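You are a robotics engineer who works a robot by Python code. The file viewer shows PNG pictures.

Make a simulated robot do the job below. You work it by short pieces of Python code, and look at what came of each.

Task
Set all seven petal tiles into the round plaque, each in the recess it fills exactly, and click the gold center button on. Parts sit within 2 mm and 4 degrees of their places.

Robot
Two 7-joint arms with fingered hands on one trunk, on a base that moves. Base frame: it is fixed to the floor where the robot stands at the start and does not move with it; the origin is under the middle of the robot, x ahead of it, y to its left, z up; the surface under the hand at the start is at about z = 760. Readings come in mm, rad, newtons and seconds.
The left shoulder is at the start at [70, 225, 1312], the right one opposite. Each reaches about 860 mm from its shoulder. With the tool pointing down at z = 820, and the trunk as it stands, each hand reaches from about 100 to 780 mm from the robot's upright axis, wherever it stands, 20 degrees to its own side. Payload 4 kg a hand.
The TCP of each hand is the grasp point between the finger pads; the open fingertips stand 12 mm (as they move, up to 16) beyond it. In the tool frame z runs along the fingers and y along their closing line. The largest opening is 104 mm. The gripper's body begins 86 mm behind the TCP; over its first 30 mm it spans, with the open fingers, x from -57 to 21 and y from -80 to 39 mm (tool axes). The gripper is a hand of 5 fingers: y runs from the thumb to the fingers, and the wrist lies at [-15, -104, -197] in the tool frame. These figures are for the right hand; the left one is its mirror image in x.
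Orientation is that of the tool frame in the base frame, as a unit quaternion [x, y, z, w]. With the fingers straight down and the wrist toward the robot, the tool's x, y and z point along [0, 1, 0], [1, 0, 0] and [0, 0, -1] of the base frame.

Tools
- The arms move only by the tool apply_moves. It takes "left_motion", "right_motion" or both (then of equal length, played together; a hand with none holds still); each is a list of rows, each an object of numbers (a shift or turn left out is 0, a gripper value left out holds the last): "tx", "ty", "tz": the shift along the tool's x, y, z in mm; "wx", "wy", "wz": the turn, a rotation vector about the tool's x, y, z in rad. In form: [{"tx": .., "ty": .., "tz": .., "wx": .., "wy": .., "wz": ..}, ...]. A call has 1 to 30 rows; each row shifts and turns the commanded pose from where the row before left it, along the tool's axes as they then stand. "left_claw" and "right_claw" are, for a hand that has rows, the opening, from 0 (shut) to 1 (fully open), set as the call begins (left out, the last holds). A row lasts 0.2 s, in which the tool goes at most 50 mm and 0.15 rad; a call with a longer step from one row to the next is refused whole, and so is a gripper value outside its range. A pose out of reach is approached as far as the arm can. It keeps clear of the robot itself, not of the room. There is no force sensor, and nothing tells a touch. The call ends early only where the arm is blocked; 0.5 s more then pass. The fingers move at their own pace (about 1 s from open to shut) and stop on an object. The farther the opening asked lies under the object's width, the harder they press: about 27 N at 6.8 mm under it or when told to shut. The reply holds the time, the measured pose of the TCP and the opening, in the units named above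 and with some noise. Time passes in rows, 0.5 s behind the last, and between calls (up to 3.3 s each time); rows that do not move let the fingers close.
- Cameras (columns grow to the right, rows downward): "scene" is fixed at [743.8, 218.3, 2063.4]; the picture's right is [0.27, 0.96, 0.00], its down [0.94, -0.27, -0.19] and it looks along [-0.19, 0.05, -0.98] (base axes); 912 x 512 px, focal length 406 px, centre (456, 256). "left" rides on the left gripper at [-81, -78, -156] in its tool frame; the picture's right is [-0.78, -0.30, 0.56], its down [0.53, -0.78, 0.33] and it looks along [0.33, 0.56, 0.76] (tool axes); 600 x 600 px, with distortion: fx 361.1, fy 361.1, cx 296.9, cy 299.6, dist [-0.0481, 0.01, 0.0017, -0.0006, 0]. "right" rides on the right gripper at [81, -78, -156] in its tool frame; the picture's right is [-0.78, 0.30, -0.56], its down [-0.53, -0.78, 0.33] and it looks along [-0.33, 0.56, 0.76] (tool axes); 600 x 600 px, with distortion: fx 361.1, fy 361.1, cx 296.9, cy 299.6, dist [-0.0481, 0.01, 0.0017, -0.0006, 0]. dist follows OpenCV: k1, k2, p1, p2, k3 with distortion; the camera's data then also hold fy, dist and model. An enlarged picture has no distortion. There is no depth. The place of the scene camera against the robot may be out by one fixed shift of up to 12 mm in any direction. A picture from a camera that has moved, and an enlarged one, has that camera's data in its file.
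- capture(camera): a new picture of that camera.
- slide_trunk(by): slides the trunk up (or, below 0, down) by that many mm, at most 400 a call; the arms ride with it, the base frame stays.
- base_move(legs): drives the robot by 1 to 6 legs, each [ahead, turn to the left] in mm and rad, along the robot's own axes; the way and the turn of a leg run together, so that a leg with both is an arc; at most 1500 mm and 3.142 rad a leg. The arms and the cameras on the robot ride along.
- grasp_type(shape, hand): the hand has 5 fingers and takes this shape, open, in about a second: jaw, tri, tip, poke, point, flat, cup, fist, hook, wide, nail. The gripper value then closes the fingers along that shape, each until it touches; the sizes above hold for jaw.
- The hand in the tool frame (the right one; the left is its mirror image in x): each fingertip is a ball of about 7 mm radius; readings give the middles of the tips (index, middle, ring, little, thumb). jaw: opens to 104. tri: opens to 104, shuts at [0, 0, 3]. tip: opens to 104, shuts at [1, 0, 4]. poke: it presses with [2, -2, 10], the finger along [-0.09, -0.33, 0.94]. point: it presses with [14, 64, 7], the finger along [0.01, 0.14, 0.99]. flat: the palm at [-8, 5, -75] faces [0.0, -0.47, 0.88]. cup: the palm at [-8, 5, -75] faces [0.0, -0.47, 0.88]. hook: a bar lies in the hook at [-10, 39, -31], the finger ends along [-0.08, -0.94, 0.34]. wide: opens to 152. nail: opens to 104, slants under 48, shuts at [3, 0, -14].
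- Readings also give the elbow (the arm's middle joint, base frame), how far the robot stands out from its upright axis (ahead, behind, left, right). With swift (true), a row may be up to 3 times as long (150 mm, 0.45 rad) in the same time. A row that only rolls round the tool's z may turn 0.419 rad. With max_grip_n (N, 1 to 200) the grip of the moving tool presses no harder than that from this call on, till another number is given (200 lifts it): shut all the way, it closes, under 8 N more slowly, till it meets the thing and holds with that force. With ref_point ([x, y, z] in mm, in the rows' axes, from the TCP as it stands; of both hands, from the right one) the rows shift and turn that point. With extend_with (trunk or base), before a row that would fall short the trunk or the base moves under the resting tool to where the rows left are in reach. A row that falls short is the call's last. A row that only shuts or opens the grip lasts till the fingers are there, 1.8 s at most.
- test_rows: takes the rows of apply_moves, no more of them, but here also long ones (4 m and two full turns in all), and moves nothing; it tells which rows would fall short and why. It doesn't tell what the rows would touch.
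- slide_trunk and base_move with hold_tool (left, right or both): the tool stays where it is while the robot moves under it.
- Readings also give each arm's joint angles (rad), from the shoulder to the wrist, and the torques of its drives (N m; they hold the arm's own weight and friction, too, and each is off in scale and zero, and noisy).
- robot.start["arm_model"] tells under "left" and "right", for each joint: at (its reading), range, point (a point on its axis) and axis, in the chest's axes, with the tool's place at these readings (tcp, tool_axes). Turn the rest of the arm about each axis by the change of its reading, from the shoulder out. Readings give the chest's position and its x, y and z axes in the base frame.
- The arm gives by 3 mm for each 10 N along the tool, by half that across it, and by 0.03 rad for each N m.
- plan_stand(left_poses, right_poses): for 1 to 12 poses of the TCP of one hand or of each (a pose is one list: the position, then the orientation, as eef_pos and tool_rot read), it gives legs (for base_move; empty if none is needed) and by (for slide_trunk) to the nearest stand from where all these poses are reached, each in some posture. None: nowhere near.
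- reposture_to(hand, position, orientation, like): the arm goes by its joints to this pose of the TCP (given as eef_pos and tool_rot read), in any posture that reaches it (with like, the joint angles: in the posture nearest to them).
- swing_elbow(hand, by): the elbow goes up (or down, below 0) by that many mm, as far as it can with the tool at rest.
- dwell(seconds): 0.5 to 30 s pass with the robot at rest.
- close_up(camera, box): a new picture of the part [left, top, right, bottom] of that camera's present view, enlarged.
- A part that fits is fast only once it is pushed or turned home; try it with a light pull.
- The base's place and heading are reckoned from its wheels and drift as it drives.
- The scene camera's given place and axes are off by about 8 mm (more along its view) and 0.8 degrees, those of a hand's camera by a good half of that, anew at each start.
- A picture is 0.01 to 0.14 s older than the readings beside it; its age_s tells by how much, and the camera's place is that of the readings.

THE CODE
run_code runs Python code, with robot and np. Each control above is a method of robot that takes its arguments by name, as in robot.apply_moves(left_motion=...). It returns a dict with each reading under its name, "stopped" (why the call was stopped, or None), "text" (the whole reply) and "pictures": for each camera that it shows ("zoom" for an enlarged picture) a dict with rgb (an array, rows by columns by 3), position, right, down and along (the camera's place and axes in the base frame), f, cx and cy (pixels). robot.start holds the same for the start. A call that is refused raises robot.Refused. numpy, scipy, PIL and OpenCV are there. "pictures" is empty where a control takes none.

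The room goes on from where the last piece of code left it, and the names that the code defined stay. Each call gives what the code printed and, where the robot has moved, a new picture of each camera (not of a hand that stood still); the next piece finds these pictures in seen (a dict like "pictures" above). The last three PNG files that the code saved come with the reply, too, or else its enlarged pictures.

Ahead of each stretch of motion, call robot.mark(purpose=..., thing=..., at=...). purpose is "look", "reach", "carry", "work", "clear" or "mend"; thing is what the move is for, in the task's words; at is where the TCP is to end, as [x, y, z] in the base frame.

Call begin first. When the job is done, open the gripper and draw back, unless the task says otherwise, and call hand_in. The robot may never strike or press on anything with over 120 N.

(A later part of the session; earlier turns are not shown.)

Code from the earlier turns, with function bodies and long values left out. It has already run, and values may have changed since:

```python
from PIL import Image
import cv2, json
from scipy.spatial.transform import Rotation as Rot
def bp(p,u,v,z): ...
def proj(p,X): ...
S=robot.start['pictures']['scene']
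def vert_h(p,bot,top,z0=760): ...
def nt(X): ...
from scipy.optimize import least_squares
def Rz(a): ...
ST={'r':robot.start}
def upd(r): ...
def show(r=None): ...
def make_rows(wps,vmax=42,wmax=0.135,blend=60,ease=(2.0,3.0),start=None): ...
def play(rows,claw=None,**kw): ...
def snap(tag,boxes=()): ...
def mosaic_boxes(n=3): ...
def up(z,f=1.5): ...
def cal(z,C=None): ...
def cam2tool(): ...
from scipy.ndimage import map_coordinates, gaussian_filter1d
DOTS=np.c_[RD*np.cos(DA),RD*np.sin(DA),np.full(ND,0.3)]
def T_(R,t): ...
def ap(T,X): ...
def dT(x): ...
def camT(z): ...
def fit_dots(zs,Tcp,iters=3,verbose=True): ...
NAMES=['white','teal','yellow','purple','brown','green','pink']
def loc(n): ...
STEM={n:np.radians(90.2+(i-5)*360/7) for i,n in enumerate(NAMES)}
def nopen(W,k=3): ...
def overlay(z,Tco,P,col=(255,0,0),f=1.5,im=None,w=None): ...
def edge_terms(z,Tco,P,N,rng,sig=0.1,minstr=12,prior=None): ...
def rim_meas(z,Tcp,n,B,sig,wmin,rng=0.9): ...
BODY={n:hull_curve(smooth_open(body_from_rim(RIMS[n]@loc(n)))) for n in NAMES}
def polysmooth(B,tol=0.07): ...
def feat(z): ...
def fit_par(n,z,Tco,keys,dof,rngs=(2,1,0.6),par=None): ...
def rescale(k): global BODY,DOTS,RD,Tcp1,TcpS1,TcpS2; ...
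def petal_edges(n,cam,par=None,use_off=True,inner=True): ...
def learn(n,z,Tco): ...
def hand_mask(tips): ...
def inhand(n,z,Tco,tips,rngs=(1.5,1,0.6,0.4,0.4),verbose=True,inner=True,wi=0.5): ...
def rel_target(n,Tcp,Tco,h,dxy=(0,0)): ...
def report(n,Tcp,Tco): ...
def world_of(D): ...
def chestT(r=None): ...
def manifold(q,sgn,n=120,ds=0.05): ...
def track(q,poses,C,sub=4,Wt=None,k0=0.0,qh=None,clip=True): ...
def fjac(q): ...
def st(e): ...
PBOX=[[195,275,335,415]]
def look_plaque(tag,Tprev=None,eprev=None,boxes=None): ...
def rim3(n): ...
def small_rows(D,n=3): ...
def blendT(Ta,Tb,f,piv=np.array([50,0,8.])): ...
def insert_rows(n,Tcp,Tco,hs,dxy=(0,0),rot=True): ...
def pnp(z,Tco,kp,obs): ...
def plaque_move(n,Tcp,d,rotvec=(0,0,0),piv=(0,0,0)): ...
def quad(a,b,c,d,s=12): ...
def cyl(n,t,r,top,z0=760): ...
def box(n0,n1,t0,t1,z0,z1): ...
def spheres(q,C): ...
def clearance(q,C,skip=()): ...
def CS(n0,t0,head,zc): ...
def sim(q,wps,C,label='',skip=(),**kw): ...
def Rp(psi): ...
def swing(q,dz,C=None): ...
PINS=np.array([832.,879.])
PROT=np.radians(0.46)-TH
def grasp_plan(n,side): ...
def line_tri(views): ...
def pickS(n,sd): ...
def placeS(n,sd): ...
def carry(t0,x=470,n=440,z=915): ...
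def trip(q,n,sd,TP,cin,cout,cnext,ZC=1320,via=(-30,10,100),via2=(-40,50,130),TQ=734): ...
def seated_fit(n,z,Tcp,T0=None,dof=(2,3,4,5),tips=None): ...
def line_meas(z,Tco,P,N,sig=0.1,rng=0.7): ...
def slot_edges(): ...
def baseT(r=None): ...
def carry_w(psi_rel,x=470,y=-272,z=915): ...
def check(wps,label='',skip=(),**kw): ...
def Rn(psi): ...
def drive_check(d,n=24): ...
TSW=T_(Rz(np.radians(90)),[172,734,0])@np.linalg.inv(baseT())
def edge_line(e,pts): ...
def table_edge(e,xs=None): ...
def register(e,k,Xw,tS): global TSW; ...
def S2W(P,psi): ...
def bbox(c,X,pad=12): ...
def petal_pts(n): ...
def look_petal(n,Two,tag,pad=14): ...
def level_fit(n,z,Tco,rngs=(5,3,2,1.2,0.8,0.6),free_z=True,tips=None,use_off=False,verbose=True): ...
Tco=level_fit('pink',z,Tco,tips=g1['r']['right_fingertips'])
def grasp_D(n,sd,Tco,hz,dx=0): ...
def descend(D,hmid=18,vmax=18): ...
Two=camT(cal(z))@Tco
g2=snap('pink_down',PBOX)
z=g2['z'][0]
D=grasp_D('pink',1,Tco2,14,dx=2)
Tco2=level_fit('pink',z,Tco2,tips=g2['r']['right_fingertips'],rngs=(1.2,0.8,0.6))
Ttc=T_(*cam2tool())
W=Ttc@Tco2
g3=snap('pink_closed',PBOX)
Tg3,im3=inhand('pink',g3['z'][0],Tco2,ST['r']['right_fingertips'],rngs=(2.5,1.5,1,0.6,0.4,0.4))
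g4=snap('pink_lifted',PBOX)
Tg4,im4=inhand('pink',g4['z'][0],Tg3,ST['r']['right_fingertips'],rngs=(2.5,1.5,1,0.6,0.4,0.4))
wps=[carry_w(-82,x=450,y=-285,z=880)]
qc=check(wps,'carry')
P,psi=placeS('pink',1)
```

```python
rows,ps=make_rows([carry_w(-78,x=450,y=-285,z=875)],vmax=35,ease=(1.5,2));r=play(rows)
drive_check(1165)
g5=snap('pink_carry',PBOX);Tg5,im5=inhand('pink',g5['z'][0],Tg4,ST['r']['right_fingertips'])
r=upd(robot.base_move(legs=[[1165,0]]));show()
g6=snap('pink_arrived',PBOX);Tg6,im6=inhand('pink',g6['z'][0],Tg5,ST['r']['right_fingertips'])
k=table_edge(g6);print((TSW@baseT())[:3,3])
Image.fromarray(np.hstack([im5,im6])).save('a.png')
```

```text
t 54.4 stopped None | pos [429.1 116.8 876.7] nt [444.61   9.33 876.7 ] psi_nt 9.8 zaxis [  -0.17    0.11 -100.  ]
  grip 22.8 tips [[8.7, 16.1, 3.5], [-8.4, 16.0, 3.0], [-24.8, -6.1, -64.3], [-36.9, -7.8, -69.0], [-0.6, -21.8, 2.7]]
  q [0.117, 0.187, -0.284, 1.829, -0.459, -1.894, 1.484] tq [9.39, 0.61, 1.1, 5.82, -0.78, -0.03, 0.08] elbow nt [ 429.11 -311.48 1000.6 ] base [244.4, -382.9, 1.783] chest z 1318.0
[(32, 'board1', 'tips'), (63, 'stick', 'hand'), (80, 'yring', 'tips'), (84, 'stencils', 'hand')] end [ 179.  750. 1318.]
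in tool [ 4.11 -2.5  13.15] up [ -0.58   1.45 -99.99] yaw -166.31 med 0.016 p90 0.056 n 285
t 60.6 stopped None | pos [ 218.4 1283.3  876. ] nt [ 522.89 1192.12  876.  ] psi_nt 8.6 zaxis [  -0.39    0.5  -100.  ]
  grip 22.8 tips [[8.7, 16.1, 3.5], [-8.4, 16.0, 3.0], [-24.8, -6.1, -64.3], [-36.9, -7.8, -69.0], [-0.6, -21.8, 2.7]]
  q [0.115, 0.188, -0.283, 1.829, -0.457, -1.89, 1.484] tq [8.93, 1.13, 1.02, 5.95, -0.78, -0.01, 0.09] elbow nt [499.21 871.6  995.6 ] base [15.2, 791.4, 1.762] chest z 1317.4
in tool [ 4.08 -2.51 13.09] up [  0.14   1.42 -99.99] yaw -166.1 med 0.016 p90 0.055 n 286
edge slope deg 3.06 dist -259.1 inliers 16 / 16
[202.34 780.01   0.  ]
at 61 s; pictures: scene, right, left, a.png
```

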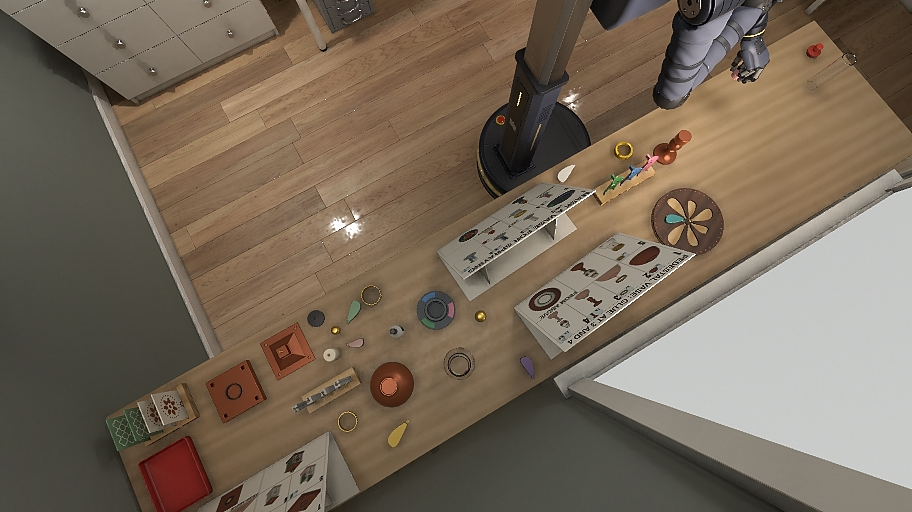

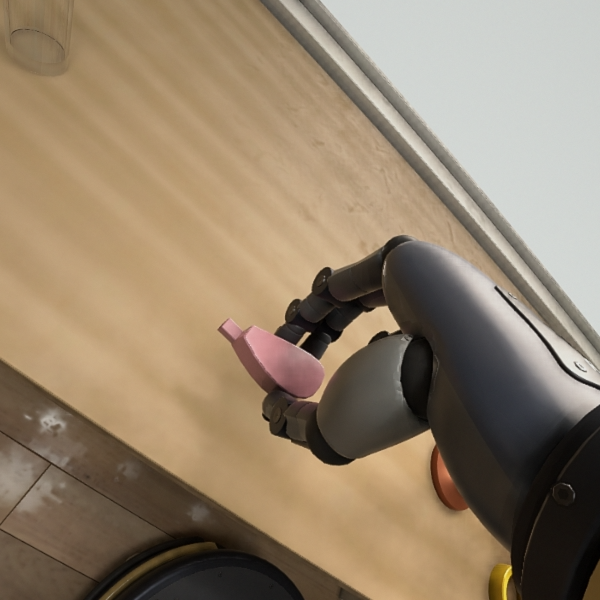

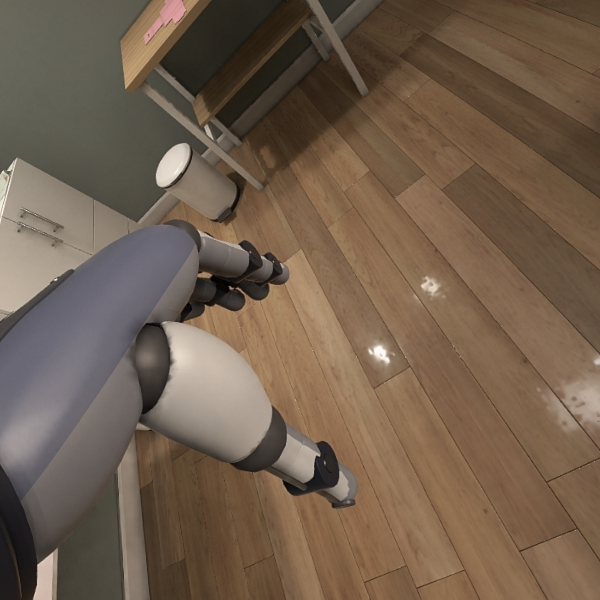

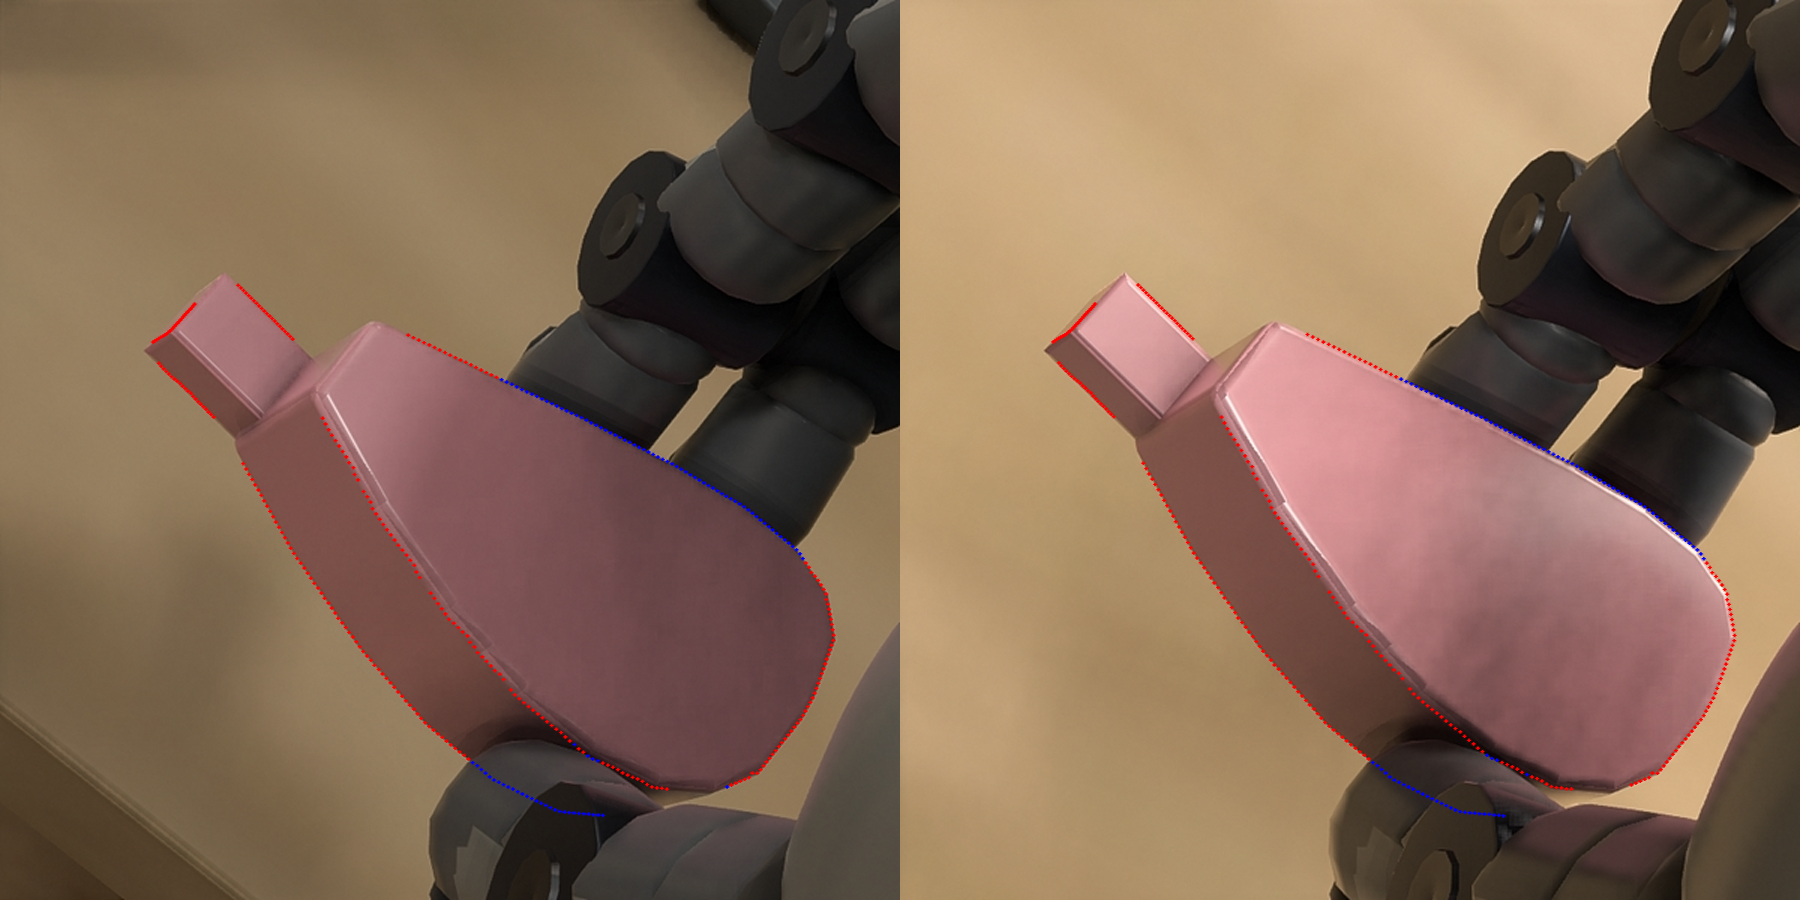

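```python
def scene_diff(name='d.png'):
    c=robot.capture(camera='scene')['pictures']['scene'];a=c['rgb'].astype(float);b=S['rgb'].astype(float)
    a*=np.median(b[300:480,100:500].reshape(-1,3),0)/np.median(a[300:480,100:500].reshape(-1,3),0)
    d=np.abs(cv2.GaussianBlur(a,(0,0),0.8)-cv2.GaussianBlur(b,(0,0),0.8)).max(2)
    Image.fromarray(cv2.resize(np.uint8(np.clip(d*4,0,255)),None,fx=1.6,fy=1.6)).save(name);return c
c=scene_diff()
def estop(c,guess):
    u,v=guess;P=c['rgb'][v-12:v+13,u-12:u+13].astype(float);m=(P[...,0]>1.9*P[...,1])&(P[...,0]>90);yy,xx=np.nonzero(m);return np.array([u-12+xx.mean(),v-12+yy.mean()])
es0=estop(S,(407,163));es1=estop(c,(501,120));print(es0,es1)
for zz in (200,250,300,350):
    a=bp(S,*es0,zz);print(zz,a.round(),nt(bp(S,479,126,zz)).round(),nt(bp(S,267,237,zz)).round(),nt(bp(S,*es1,zz)).round())
```

```text
[406.31 162.38] [500.45 118.82]
200 [-128.  212.  200.] [-62. 644. 200.] [ -69. -513.  200.] [-43. 757. 200.]
250 [-104.  213.  250.] [-40. 628. 250.] [ -46. -498.  250.] [-21. 738. 250.]
300 [-81. 213. 300.] [-17. 611. 300.] [ -24. -484.  300.] [  1. 718. 300.]
350 [-58. 213. 350.] [  5. 595. 350.] [  -1. -469.  350.] [ 23. 699. 350.]
at 61 s; pictures: d.png
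```

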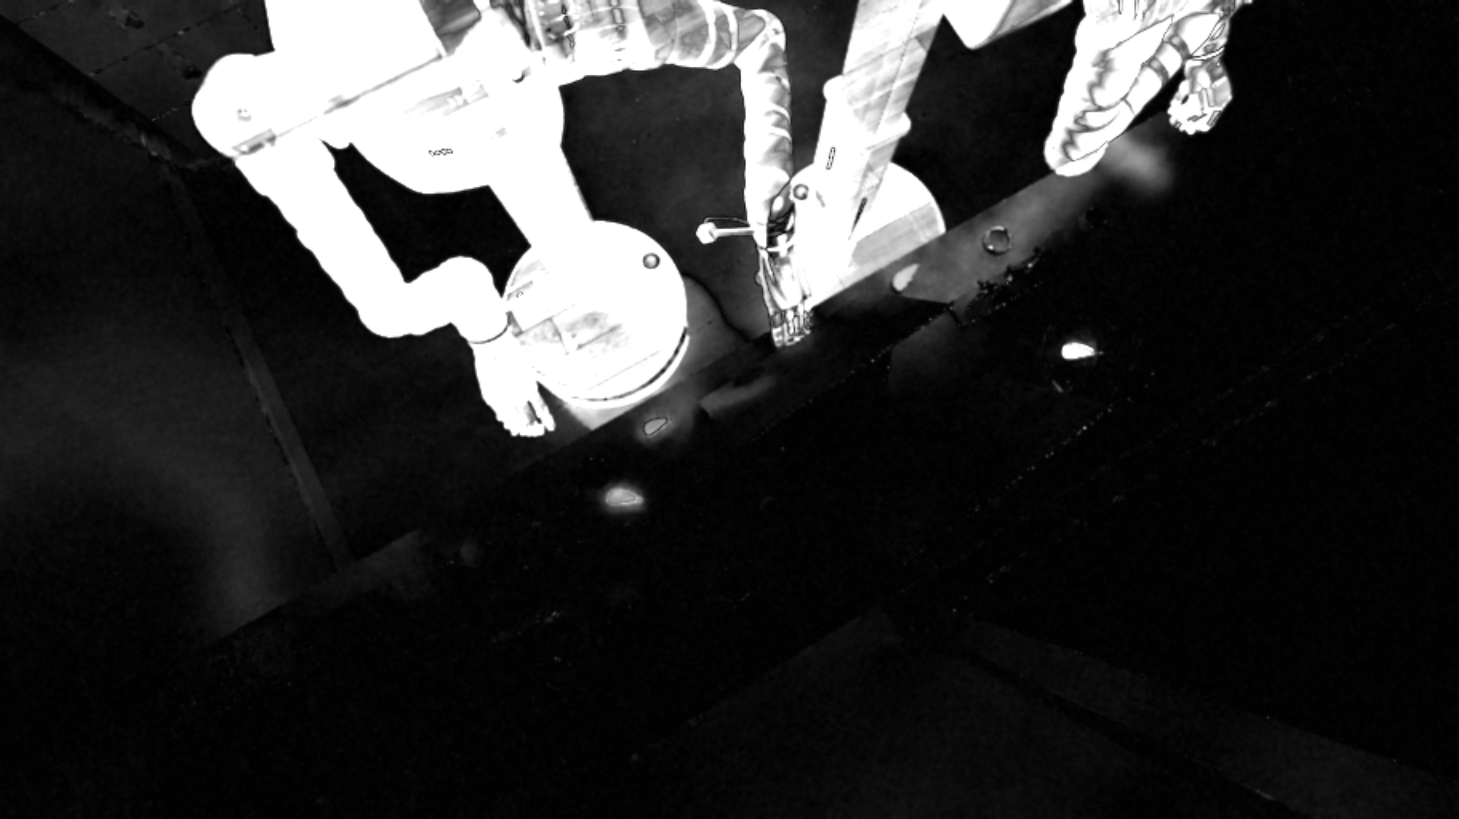

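```python
TSW=T_(Rz(np.radians(86.94)),[192,833,0])@np.linalg.inv(baseT())
c=cal(g6['full'])
print('stick rim',ap(TSW,[bp(c,431,470,768),bp(c,445,503,768),bp(c,435,447,768)]),'yring',ap(TSW,bp(c,497,580,775)))
P,psi=placeS('pink',1)
wps=[S2W(np.array([690,1110,895]),-40),S2W(P+[0,8,62],psi)]
q2=check(wps,'place')
rows,ps=make_rows(wps);print(robot.test_rows(right_motion=rows)['text'][:200])
o=track(np.array(ST['r']['right_joint angles']),ps,chestT());print(np.array([a[0] for a in o])[::2])
```

```text
stick rim [[ 579.49 1025.17  768.  ]
 [ 559.47  995.35  768.  ]
 [ 605.1  1026.01  768.  ]] yring [[523.31 905.3  775.  ]]
place          rows 21 q [ 0.46  0.26  1.51  1.38 -1.01 -2.01  2.05] err 0.0 marg j6 0.00 elbow [ 537. 1021. 1037.] [(85, 'stick', 'upper'), (97, 'stencils', 'upper'), (116, 'wall', 'cam')]
every row is in reach
right fingertips at the last pose, as now bent (base frame): [[578.0, 1013.0, 845.0], [562.0, 1019.0, 845.0], [556.0, 1047.0, 913.0], [545.0, 1053.0, 918.0], [585.0, 1050.0, 846.
[[ 0.1   0.19 -0.26  1.85 -0.46 -1.9   1.49]
 [ 0.03  0.22 -0.13  1.91 -0.46 -1.98  1.56]
 [-0.02  0.13  0.13  1.94 -0.56 -2.    1.52]
 [-0.01  0.08  0.38  1.94 -0.63 -2.01  1.49]
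 [ 0.06  0.01  0.59  1.89 -0.73 -2.01  1.51]
 [ 0.15 -0.02  0.77  1.82 -0.82 -2.    1.57]
 [ 0.24 -0.01  0.96  1.74 -0.89 -2.    1.65]
 [ 0.33  0.03  1.14  1.65 -0.95 -2.    1.75]
 [ 0.4   0.11  1.31  1.54 -0.98 -2.01  1.87]
 [ 0.45  0.22  1.46  1.42 -1.01 -2.01  2.  ]
 [ 0.46  0.26  1.51  1.38 -1.01 -2.01  2.05]]
at 61 s; pictures: scene
```

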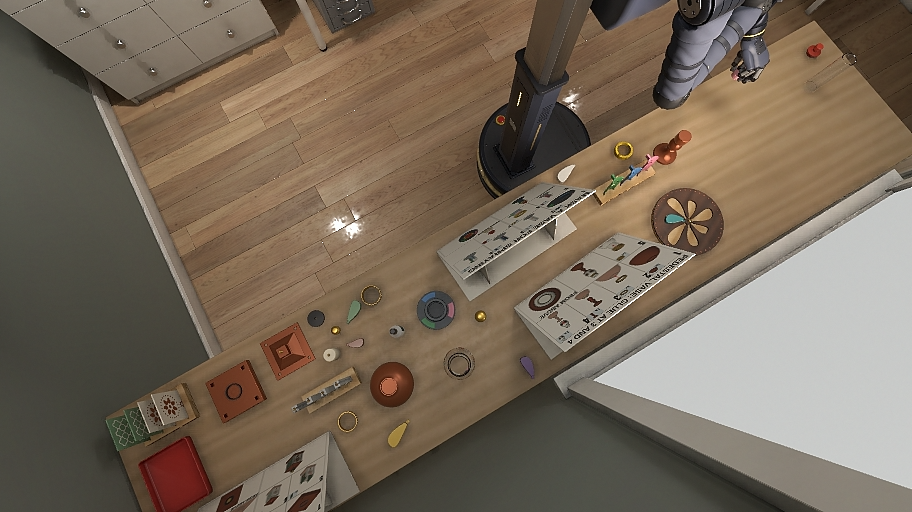

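```python
TSW=T_(np.eye(3),[0,-30,0])@TSW
wps=[S2W(np.array([700,1110,850]),-40),S2W(P+[0,5,45],psi)]
q2=check(wps,'place')
rows,ps=make_rows(wps);print(robot.test_rows(right_motion=rows)['text'][:30])
robot.mark(purpose='carry',thing='pink petal tile',at=S2W(P,psi)[0].tolist())
r=play(rows)
h1=snap('pink_hover_plq',mosaic_boxes(3)+PBOX+[[40,180,400,540]])
Image.fromarray(up(h1['z'][-1])).save('a.png')
```

```text
place          rows 21 q [ 0.46  0.26  1.45  1.29 -0.94 -2.01  2.17] err 0.0 marg j6 0.00 elbow [ 538.  991. 1037.] [(80, 'stick', 'fore'), (84, 'stencils', 'upper'), (116, 'wall', 'cam')]
every row is in reach
right fi
t 65.2 stopped None | pos [ 569.5 1057.7  831.5] nt [808.85 888.15 831.5 ] psi_nt -127.8 zaxis [   0.04    0.2  -100.  ]
  grip 21.8 tips [[8.7, 16.1, 3.5], [-7.6, 15.8, 4.2], [-25.6, -4.7, -63.5], [-36.9, -7.8, -69.0], [-0.6, -21.8, 2.7]]
  q [0.548, 0.251, 1.548, 1.29, -1.082, -1.925, 2.112] tq [7.62, 8.58, -3.98, 5.08, -0.75, -0.51, 0.11] elbow nt [ 551.75  979.17 1050.8 ] base [15.3, 791.3, 1.764] chest z 1317.7
at 65 s; pictures: scene, right, a.png
```

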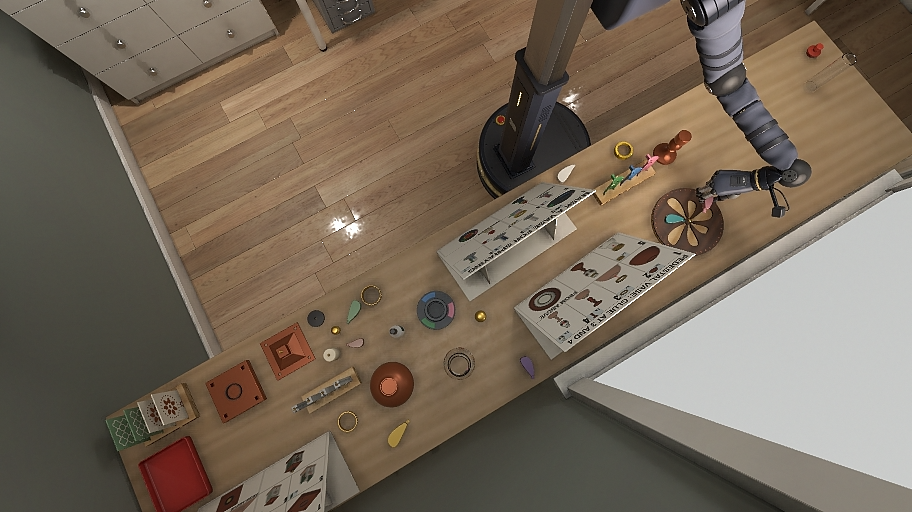

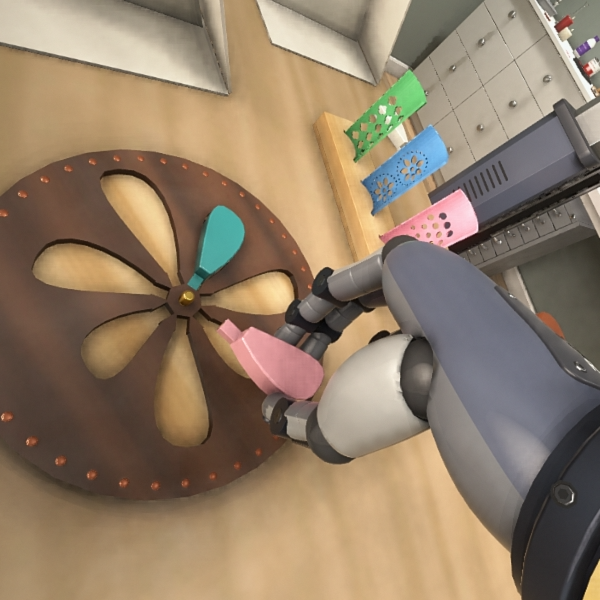

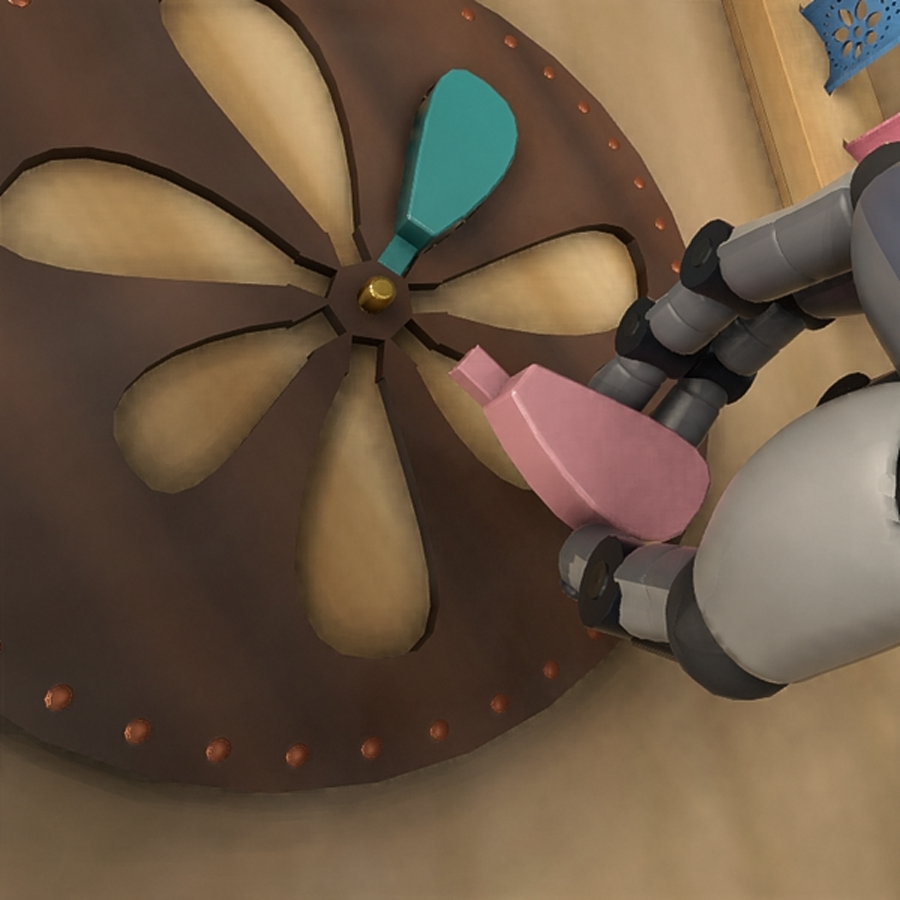

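```python
PLACED=['teal']
TSP=T_(Rz(PROT),[PINS[0],PINS[1],778])
def locate_plaque(e,Twp=None,search=30):
    c=cal(e['full']);Twp=np.linalg.inv(TSW)@TSP if Twp is None else Twp
    if search:
        g=c['rgb'].astype(np.float32);sc=np.log(g[...,0]+10)*1.5-np.log(g[...,2]+10)*0.5-0.3*np.log(g[...,1]+10)
        sc=np.clip(cv2.GaussianBlur(sc,(0,0),1.6)-cv2.GaussianBlur(sc,(0,0),5),-0.1,0.2);best=(-9,)
        gx,gy=np.meshgrid(np.arange(-search,search+.1,1.0),np.arange(-search,search+.1,1.0));d=np.c_[gx.ravel(),gy.ravel(),0*gx.ravel()]
        for a in np.radians(np.arange(-3.5,3.6,0.5)):
            X=ap(Twp@T_(Rz(a),[0,0,0]),DOTS);uv=proj(c,(X[None]+d[:,None]).reshape(-1,3))
            v=map_coordinates(sc,[uv[:,1],uv[:,0]],order=1,cval=0).reshape(len(d),-1).sum(1);i=v.argmax()
            if v[i]>best[0]: best=(v[i],a,d[i])
        Twp=T_(np.eye(3),best[2])@Twp@T_(Rz(best[1]),[0,0,0]);print('coarse',round(best[0],2),np.degrees(best[1]),best[2])
    Tcp,_=fit_dots(e['z'][:9],np.linalg.inv(camT(c))@Twp,iters=4)
    W=camT(c)@Tcp;print('plaque',W[:3,3],W[:3,2]*100,np.degrees(np.arctan2(W[1,0],W[0,0])).round(2))
    return Tcp
def rim_refine(e,Tcp,names):
    if not names: return Tcp
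    A=[];O=[]
    for z in e['z'][:9]:
        for n in names:
            off,ok,wall=rim_meas(z,Tcp,n,BODY[n],0.1,0.8,0.7)
            if ok.sum()<10: continue
            P=BODY[n][ok]@loc(n).T;N=nopen(BODY[n])[ok]@loc(n).T
            A.append(np.c_[N[:,1]*P[:,0]-N[:,0]*P[:,1],N]);O.append(off[ok])
    if not A: return Tcp
    A=np.vstack(A);O=np.concatenate(O)
    s=least_squares(lambda x:np.r_[A@x-O,x*[300,1,1]],np.zeros(3),loss='cauchy',f_scale=0.1);print('rim shift',np.degrees(s.x[0]).round(3),s.x[1:],len(O),'med',np.median(np.abs(s.fun)).round(3))
    return Tcp@dT(np.r_[0,0,s.x[0],s.x[1],s.x[2],0])
def free(): return [n for n in NAMES if n not in PLACED]
Tp1=locate_plaque(h1);Tp1r=rim_refine(h1,Tp1,free())
TSW=TSP@np.linalg.inv(camT(cal(h1['full']))@Tp1r);Wp=camT(cal(h1['full']))@Tp1r
def register_plaque(e,Tcp):
    global TSW
    W=camT(cal(e['full']))@Tcp;a=np.arctan2(W[1,0],W[0,0]);TSW=TSP@np.linalg.inv(T_(Rz(a),[W[0,3],W[1,3],778]))
    T=TSW@baseT();print('base in S',T[:2,3].round(),np.degrees(np.arctan2(T[1,0],T[0,0])).round(2))
register_plaque(h1,Tp1r)
Tk1,im=inhand('pink',h1['z'][9],Tg6,ST['r']['right_fingertips'])
report('pink',Tp1r,Tk1)
im=overlay(h1['z'][9],Tp1r,np.vstack([rim3(n) for n in NAMES]),(0,255,0),im=im)
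Image.fromarray(np.hstack([im,overlay(h1['z'][10],Tp1r,np.vstack([rim3(n) for n in NAMES]+[DOTS]),(0,255,0))])).save('a.png')
Ts,im=seated_fit('teal',robot.close_up(camera='right',box=[160,195,270,305])['pictures']['zoom'],Tp1r) if False else (None,None)
c=cal(h1['full'])
print('stencil green',vert_h(c,(356,160),(426,101),780),'pink',vert_h(c,(385,245),(477,230),780))
```

```text
coarse 5.93 -0.5 [ -5. -13.  -0.]
dots 26 26 median res mm 0.023 max 0.11
plaque [ 611.91 1006.98  777.77] [  0.06   0.12 100.  ] 0.18
rim shift -0.015 [0.02 0.03] 919 med 0.03
base in S [201. 811.] 87.34
in tool [ 4.8  -3.26 12.43] up [ -2.1   -1.6  -99.97] yaw -167.63 med 0.03 p90 0.097 n 264
pink tab end d [ 12.49 -17.68  41.99] round end d [ 12.21 -15.53  40.84] rot deg [0.45 1.16 2.04]
stencil green (array([440.17, 809.46, 780.  ]), np.float64(91.4934104380485), np.float64(2.8503269282585557)) pink (array([414.59, 909.14, 780.  ]), np.float64(86.50339465778495), np.float64(29.180249305336908))
at 65 s; pictures: a.png
```

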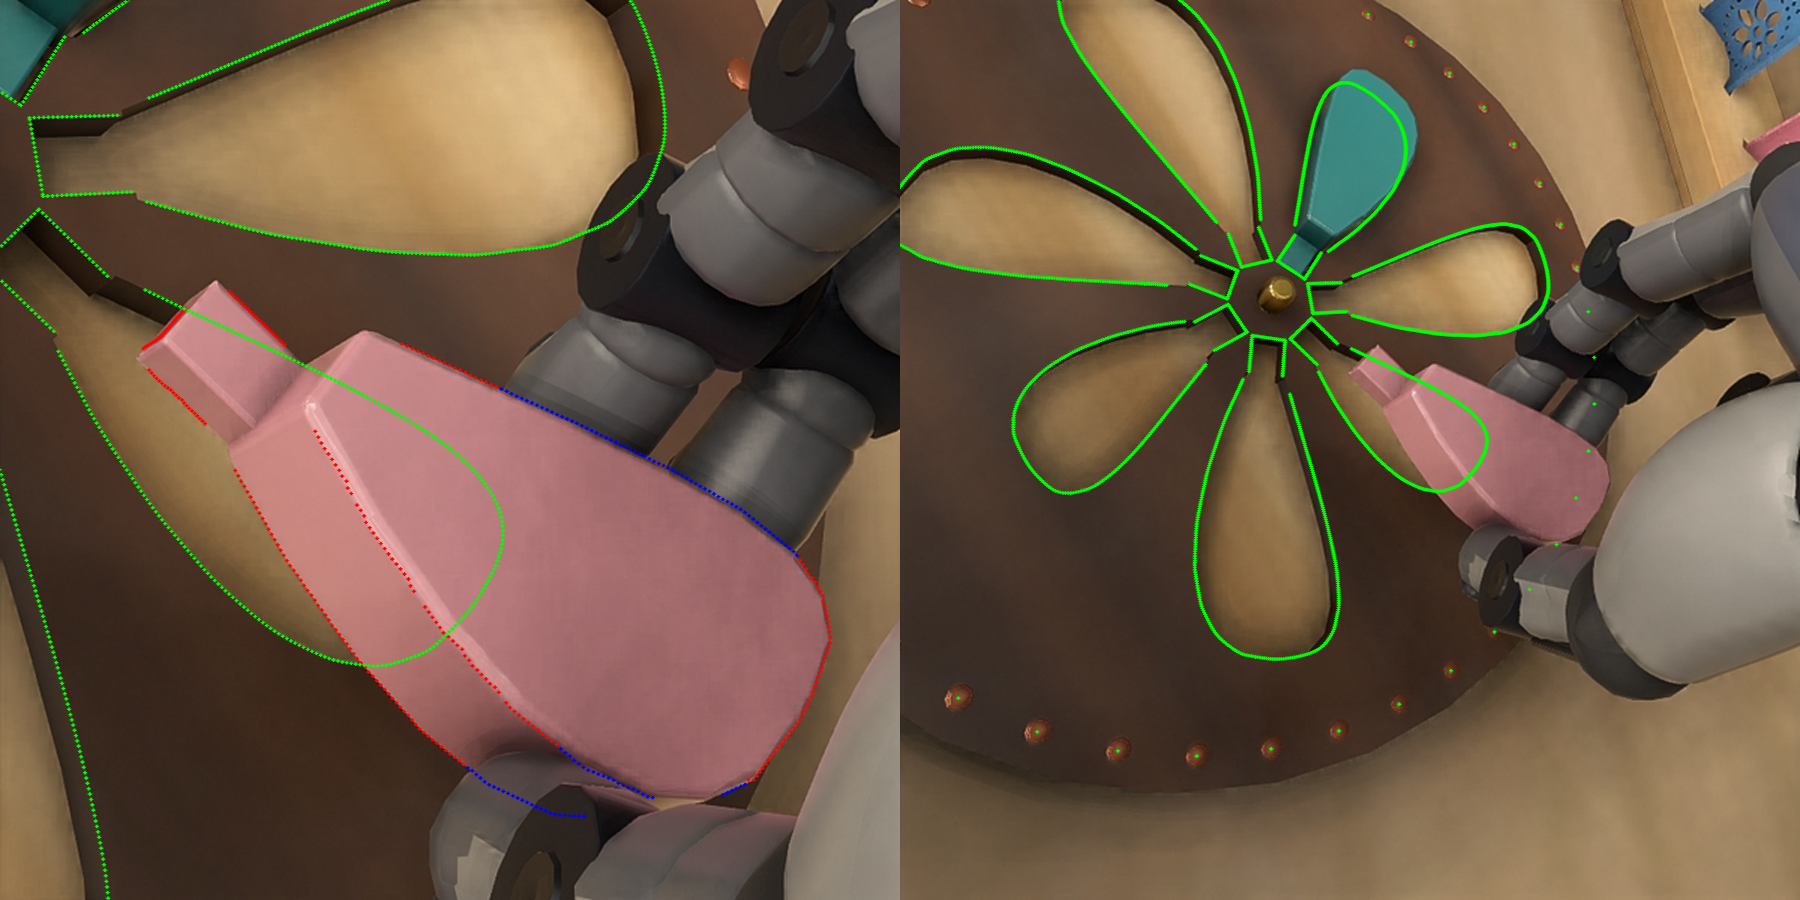

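```python
def feat2(z,wl=1.0,wc=0.4):
    f=feat(z)['rgb'];g=z['rgb'].astype(np.float32)
    d=dict(z);d['rgb']=np.stack([f[...,0]*wc,f[...,1]*wc,g.mean(2)*wl],2);return d
def inhand2(n,z,Tco,tips,Tref=None,rngs=(1.5,1,0.6,0.4,0.4),ff=feat2,st=0.4,sz=0.2,verbose=True,minz=None,fingers=True):
    hm=hand_mask(tips);Ttc=T_(*cam2tool());Tref=Tco if Tref is None else Tref
    piv=ap(np.linalg.inv(Ttc@Tref),[0,0,3])[0];Tp=T_(np.eye(3),piv);Ti=T_(np.eye(3),-piv);zf=ff(z)
    for j,rng in enumerate(rngs):
        P,N,kind,idx=petal_edges(n,np.linalg.inv(Tco)[:3,3],inner=False)
        q,nn,ok,off,ci,co=edge_terms(zf,Tco,P,N,rng,prior=rng)
        Xc=ap(Tco,P);ok&=hm(Xc[:,:2]/Xc[:,2:],fingers)
        if minz is not None: ok&=P[:,2]>minz
        def f(x):
            T=Tco@Tp@dT(x)@Ti;Xc=ap(T,P[ok]);r=((Xc[:,:2]/Xc[:,2:]-q[ok])*nn[ok]).sum(1)*Xc[:,2]
            c=0.1 if rng<0.7 else 0.3
            r=np.sign(r)*np.sqrt(2*c*c*(np.sqrt(1+(r/c)**2)-1))
            X=np.linalg.inv(Tref@Tp)@T@Tp;w=Rot.from_matrix(X[:3,:3]).as_rotvec()
            return np.r_[r/0.25,np.degrees(w[:2])/st,X[2,3]/sz]
        s=least_squares(f,np.zeros(6));Tco=Tco@Tp@dT(s.x)@Ti
    if verbose:
        W=Ttc@Tco;rr=np.abs(s.fun[:-3])*0.25;print('in tool',ap(W,[50,0,0])[0],'up',W[:3,2]*100,'yaw',np.degrees(np.arctan2(W[1,0],W[0,0])).round(2),'med',np.median(rr).round(3),'p90',np.percentile(rr,90).round(3),'n',ok.sum())
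    return Tco,overlay(z,Tco,P,w=ok)
tips=ST['r']['right_fingertips']
for ff in (feat,feat2):
    print(ff.__name__)
    for e in (g2,g3,g4,g5,g6): inhand2('pink',e['z'][0],Tg6,e['r']['right_fingertips'],ff=ff,st=5,sz=5)
    for st_,sz_ in ((5,5),(0.4,0.2),(0.02,0.02)):
        Tk,im=inhand2('pink',h1['z'][9],Tk1,tips,Tref=Tg6,ff=ff,st=st_,sz=sz_);report('pink',Tp1r,Tk)
Image.fromarray(np.hstack([im,up(h1['z'][9])])).save('a.png')
```

```text
feat
in tool [ 3.59 -2.59 13.41] up [   0.12    0.77 -100.  ] yaw -165.84 med 0.0 p90 0.001 n 304
in tool [ 3.94 -2.49 12.77] up [ -0.04   1.4  -99.99] yaw -165.89 med 0.012 p90 0.04 n 207
in tool [ 4.06 -2.56 13.19] up [  0.56   1.83 -99.98] yaw -165.76 med 0.016 p90 0.062 n 207
in tool [ 4.1  -2.5  13.17] up [ -0.37   1.57 -99.99] yaw -166.23 med 0.017 p90 0.05 n 207
in tool [ 4.06 -2.5  13.12] up [  0.41   1.58 -99.99] yaw -166.01 med 0.016 p90 0.053 n 207
in tool [ 5.11 -3.31 12.02] up [ -2.7   -3.38 -99.91] yaw -167.96 med 0.046 p90 0.107 n 205
pink tab end d [ 12.22 -18.02  42.78] round end d [ 11.88 -15.53  41.14] rot deg [1.37 1.73 2.35]
in tool [ 4.56 -3.23 12.81] up [   0.11    0.37 -100.  ] yaw -166.71 med 0.034 p90 0.159 n 204
pink tab end d [ 12.69 -16.97  40.61] round end d [ 12.55 -15.79  40.93] rot deg [-0.35 -0.34  1.13]
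in tool [ 4.31 -3.21 13.08] up [  0.14   1.42 -99.99] yaw -166.6 med 0.025 p90 0.099 n 202
pink tab end d [ 12.93 -16.82  40.23] round end d [ 12.8  -15.75  40.65] rot deg [-0.93 -0.5   1.01]
feat2
in tool [ 3.54 -2.59 13.44] up [  -0.24    0.89 -100.  ] yaw -166.05 med 0.014 p90 0.039 n 303
in tool [ 3.94 -2.53 12.72] up [ -0.47   1.78 -99.98] yaw -166.11 med 0.015 p90 0.048 n 206
in tool [ 4.03 -2.56 13.15] up [  1.31   1.12 -99.99] yaw -165.64 med 0.019 p90 0.076 n 206
in tool [ 4.16 -2.61 12.94] up [ -0.59   1.57 -99.99] yaw -166.35 med 0.017 p90 0.052 n 206
in tool [ 3.74 -2.63 13.67] up [ -0.89   4.83 -99.88] yaw -165.84 med 0.038 p90 0.112 n 206
in tool [ 4.3  -2.93 13.57] up [ -1.99   0.22 -99.98] yaw -167.35 med 0.021 p90 0.111 n 204
pink tab end d [ 12.88 -17.05  40.66] round end d [ 12.65 -15.2   39.69] rot deg [-0.55  0.85  1.77]
in tool [ 4.29 -3.08 13.39] up [ -0.51   1.12 -99.99] yaw -166.82 med 0.039 p90 0.125 n 204
pink tab end d [ 12.92 -16.84  40.2 ] round end d [ 12.76 -15.53  40.2 ] rot deg [-0.85 -0.1   1.24]
in tool [ 4.35 -3.21 13.09] up [  0.14   1.42 -99.99] yaw -166.66 med 0.049 p90 0.152 n 204
pink tab end d [ 12.88 -16.87  40.23] round end d [ 12.75 -15.74  40.64] rot deg [-0.93 -0.5   1.07]
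at 65 s; pictures: a.png
```

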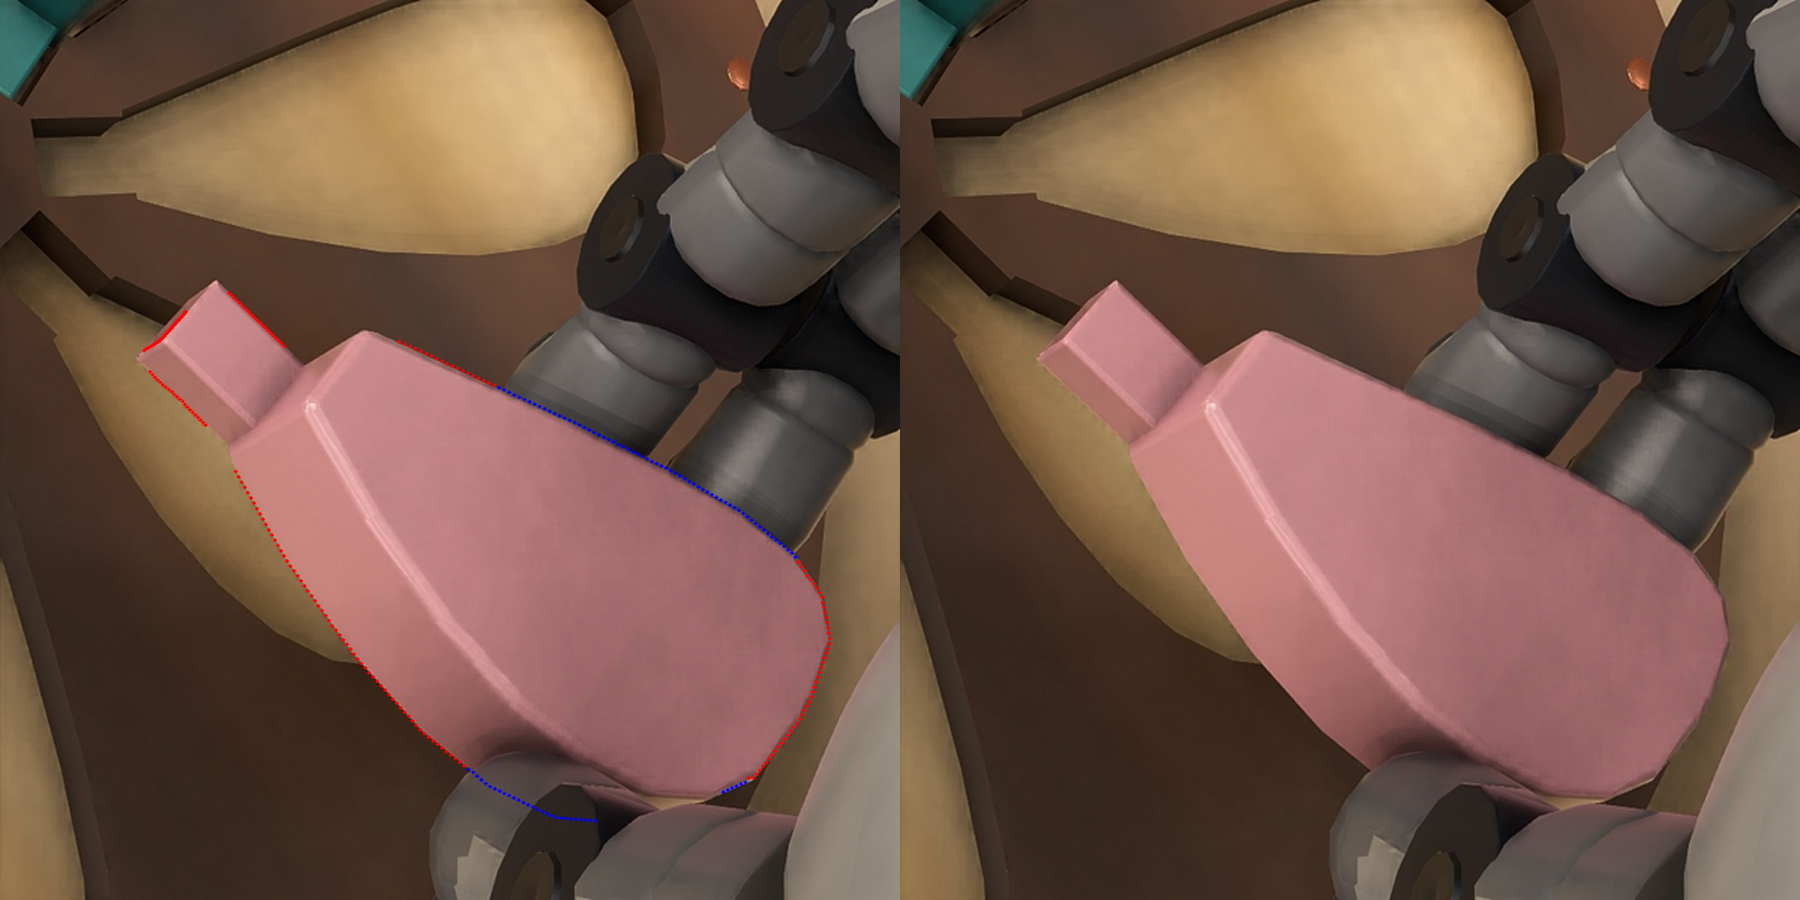

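```python
def des_pose(n,bias,tilt,zr,dy=0.0):
    """petal in its recess's frame: round end's bottom at height zr, tilt deg (round end low), bias along the petal"""
    B=BODY[n];i=np.argmax(B[:,0]);pr=np.array([B[i,0]-0.75,B[i,1],0]);a=np.arctan2(B[:,1].mean(),B[:,0].mean()-11)
    ax=np.array([np.cos(a),np.sin(a),0]);R=Rot.from_rotvec(np.radians(tilt)*np.cross([0,0,1],ax)).as_matrix()
    return T_(R,pr+bias*ax+[0,dy,zr]-R@pr)
def rel_des(n,Tcp,Tco,Tro):
    Ttc=T_(*cam2tool());return Ttc@Tcp@T_(Rz(STEM[n]),[0,0,0])@Tro@np.linalg.inv(Ttc@Tco)
def seq_rows(Ds):
    rows=[];Dp=np.eye(4)
    for D in Ds: rows+=small_rows(np.linalg.inv(Dp)@D,1);Dp=D
    return rows
def err_to(n,Tcp,Tco,Tro):
    E=np.linalg.inv(Tcp@T_(Rz(STEM[n]),[0,0,0]))@Tco;B=BODY[n];i=np.argmax(B[:,0]);pts=np.array([[11.1,0,0],[B[i,0]-0.75,B[i,1],0]])
    d=ap(E,pts)-ap(Tro,pts);print('error: tab',d[0],'round',d[1]);return d
Tk1,im=inhand2('pink',h1['z'][9],Tk,tips,Tref=Tg6,st=0.15,sz=0.08)
A_=des_pose('pink',-0.8,4,3.0)
D=rel_des('pink',Tp1r,Tk1,A_);pg,Rg=world_of(D)
rows,ps=make_rows([(pg+[0,0,17],Rg),(pg,Rg)],vmax=14,blend=6,ease=(1.2,2.2));print(len(rows))
o=track(np.array(ST['r']['right_joint angles']),ps,chestT());print(o[-1])
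r=play(rows)
def look_place(n,tag,Tprev,eprev,Tco,Tref,box=None,minz=None,st=0.15,sz=0.08):
    e=snap(tag,mosaic_boxes(3)+(box or PBOX))
    Tcp=locate_plaque(e,camT(cal(eprev['full']))@Tprev,search=6);Tcp=rim_refine(e,Tcp,[m for m in free() if m!=n])
    Tk,im=inhand2(n,e['z'][9],Tco,ST['r']['right_fingertips'],Tref=Tref,st=st,sz=sz,minz=minz);report(n,Tcp,Tk)
    im=overlay(e['z'][9],Tcp,rim3(n),(0,255,0),im=im);Image.fromarray(np.hstack([im,up(e['z'][9])])).save('a.png')
    return e,Tcp,Tk
h2,Tp2,Tk2=look_place('pink','pink_low',Tp1r,h1,Tk1,Tg6);err_to('pink',Tp2,Tk2,A_)
```

```text
in tool [ 4.34 -3.18 13.16] up [  0.02   1.37 -99.99] yaw -166.69 med 0.047 p90 0.138 n 204
5
(array([ 0.5 ,  0.23,  1.58,  1.22, -1.07, -1.83,  2.22]), np.float64(2.5421149729252077e-13))
t 66.6 stopped None | pos [ 568.6 1038.2  795.3] nt [803.25 869.45 795.3 ] psi_nt -129.4 zaxis [  5.43  -5.93 -99.68]
  grip 23.0 tips [[8.7, 16.1, 3.5], [-7.6, 15.8, 4.2], [-25.6, -4.7, -63.5], [-36.9, -7.8, -69.0], [-0.6, -21.8, 2.7]]
  q [0.574, 0.236, 1.674, 1.21, -1.19, -1.758, 2.203] tq [7.12, 8.81, -3.81, 4.73, -0.7, -0.48, 0.11] elbow nt [ 546.56  983.98 1050.8 ] base [15.3, 791.3, 1.764] chest z 1317.8
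coarse 5.09 0.5 [1. 1. 0.]
dots 25 25 median res mm 0.024 max 3.96
plaque [ 613.58 1008.15  778.8 ] [  0.05   0.08 100.  ] 0.23
rim shift 0.003 [0.01 0.04] 817 med 0.028
in tool [ 4.47 -2.99 13.  ] up [  0.18   1.41 -99.99] yaw -166.16 med 0.037 p90 0.082 n 207
pink tab end d [-0.31  1.18  6.66] round end d [-0.39  0.32  2.25] rot deg [-0.22  4.17 -0.82]
error: tab [ 0.34  1.23 -0.52] round [ 0.41  0.38 -0.7 ]
at 67 s; pictures: scene, right, a.png
```

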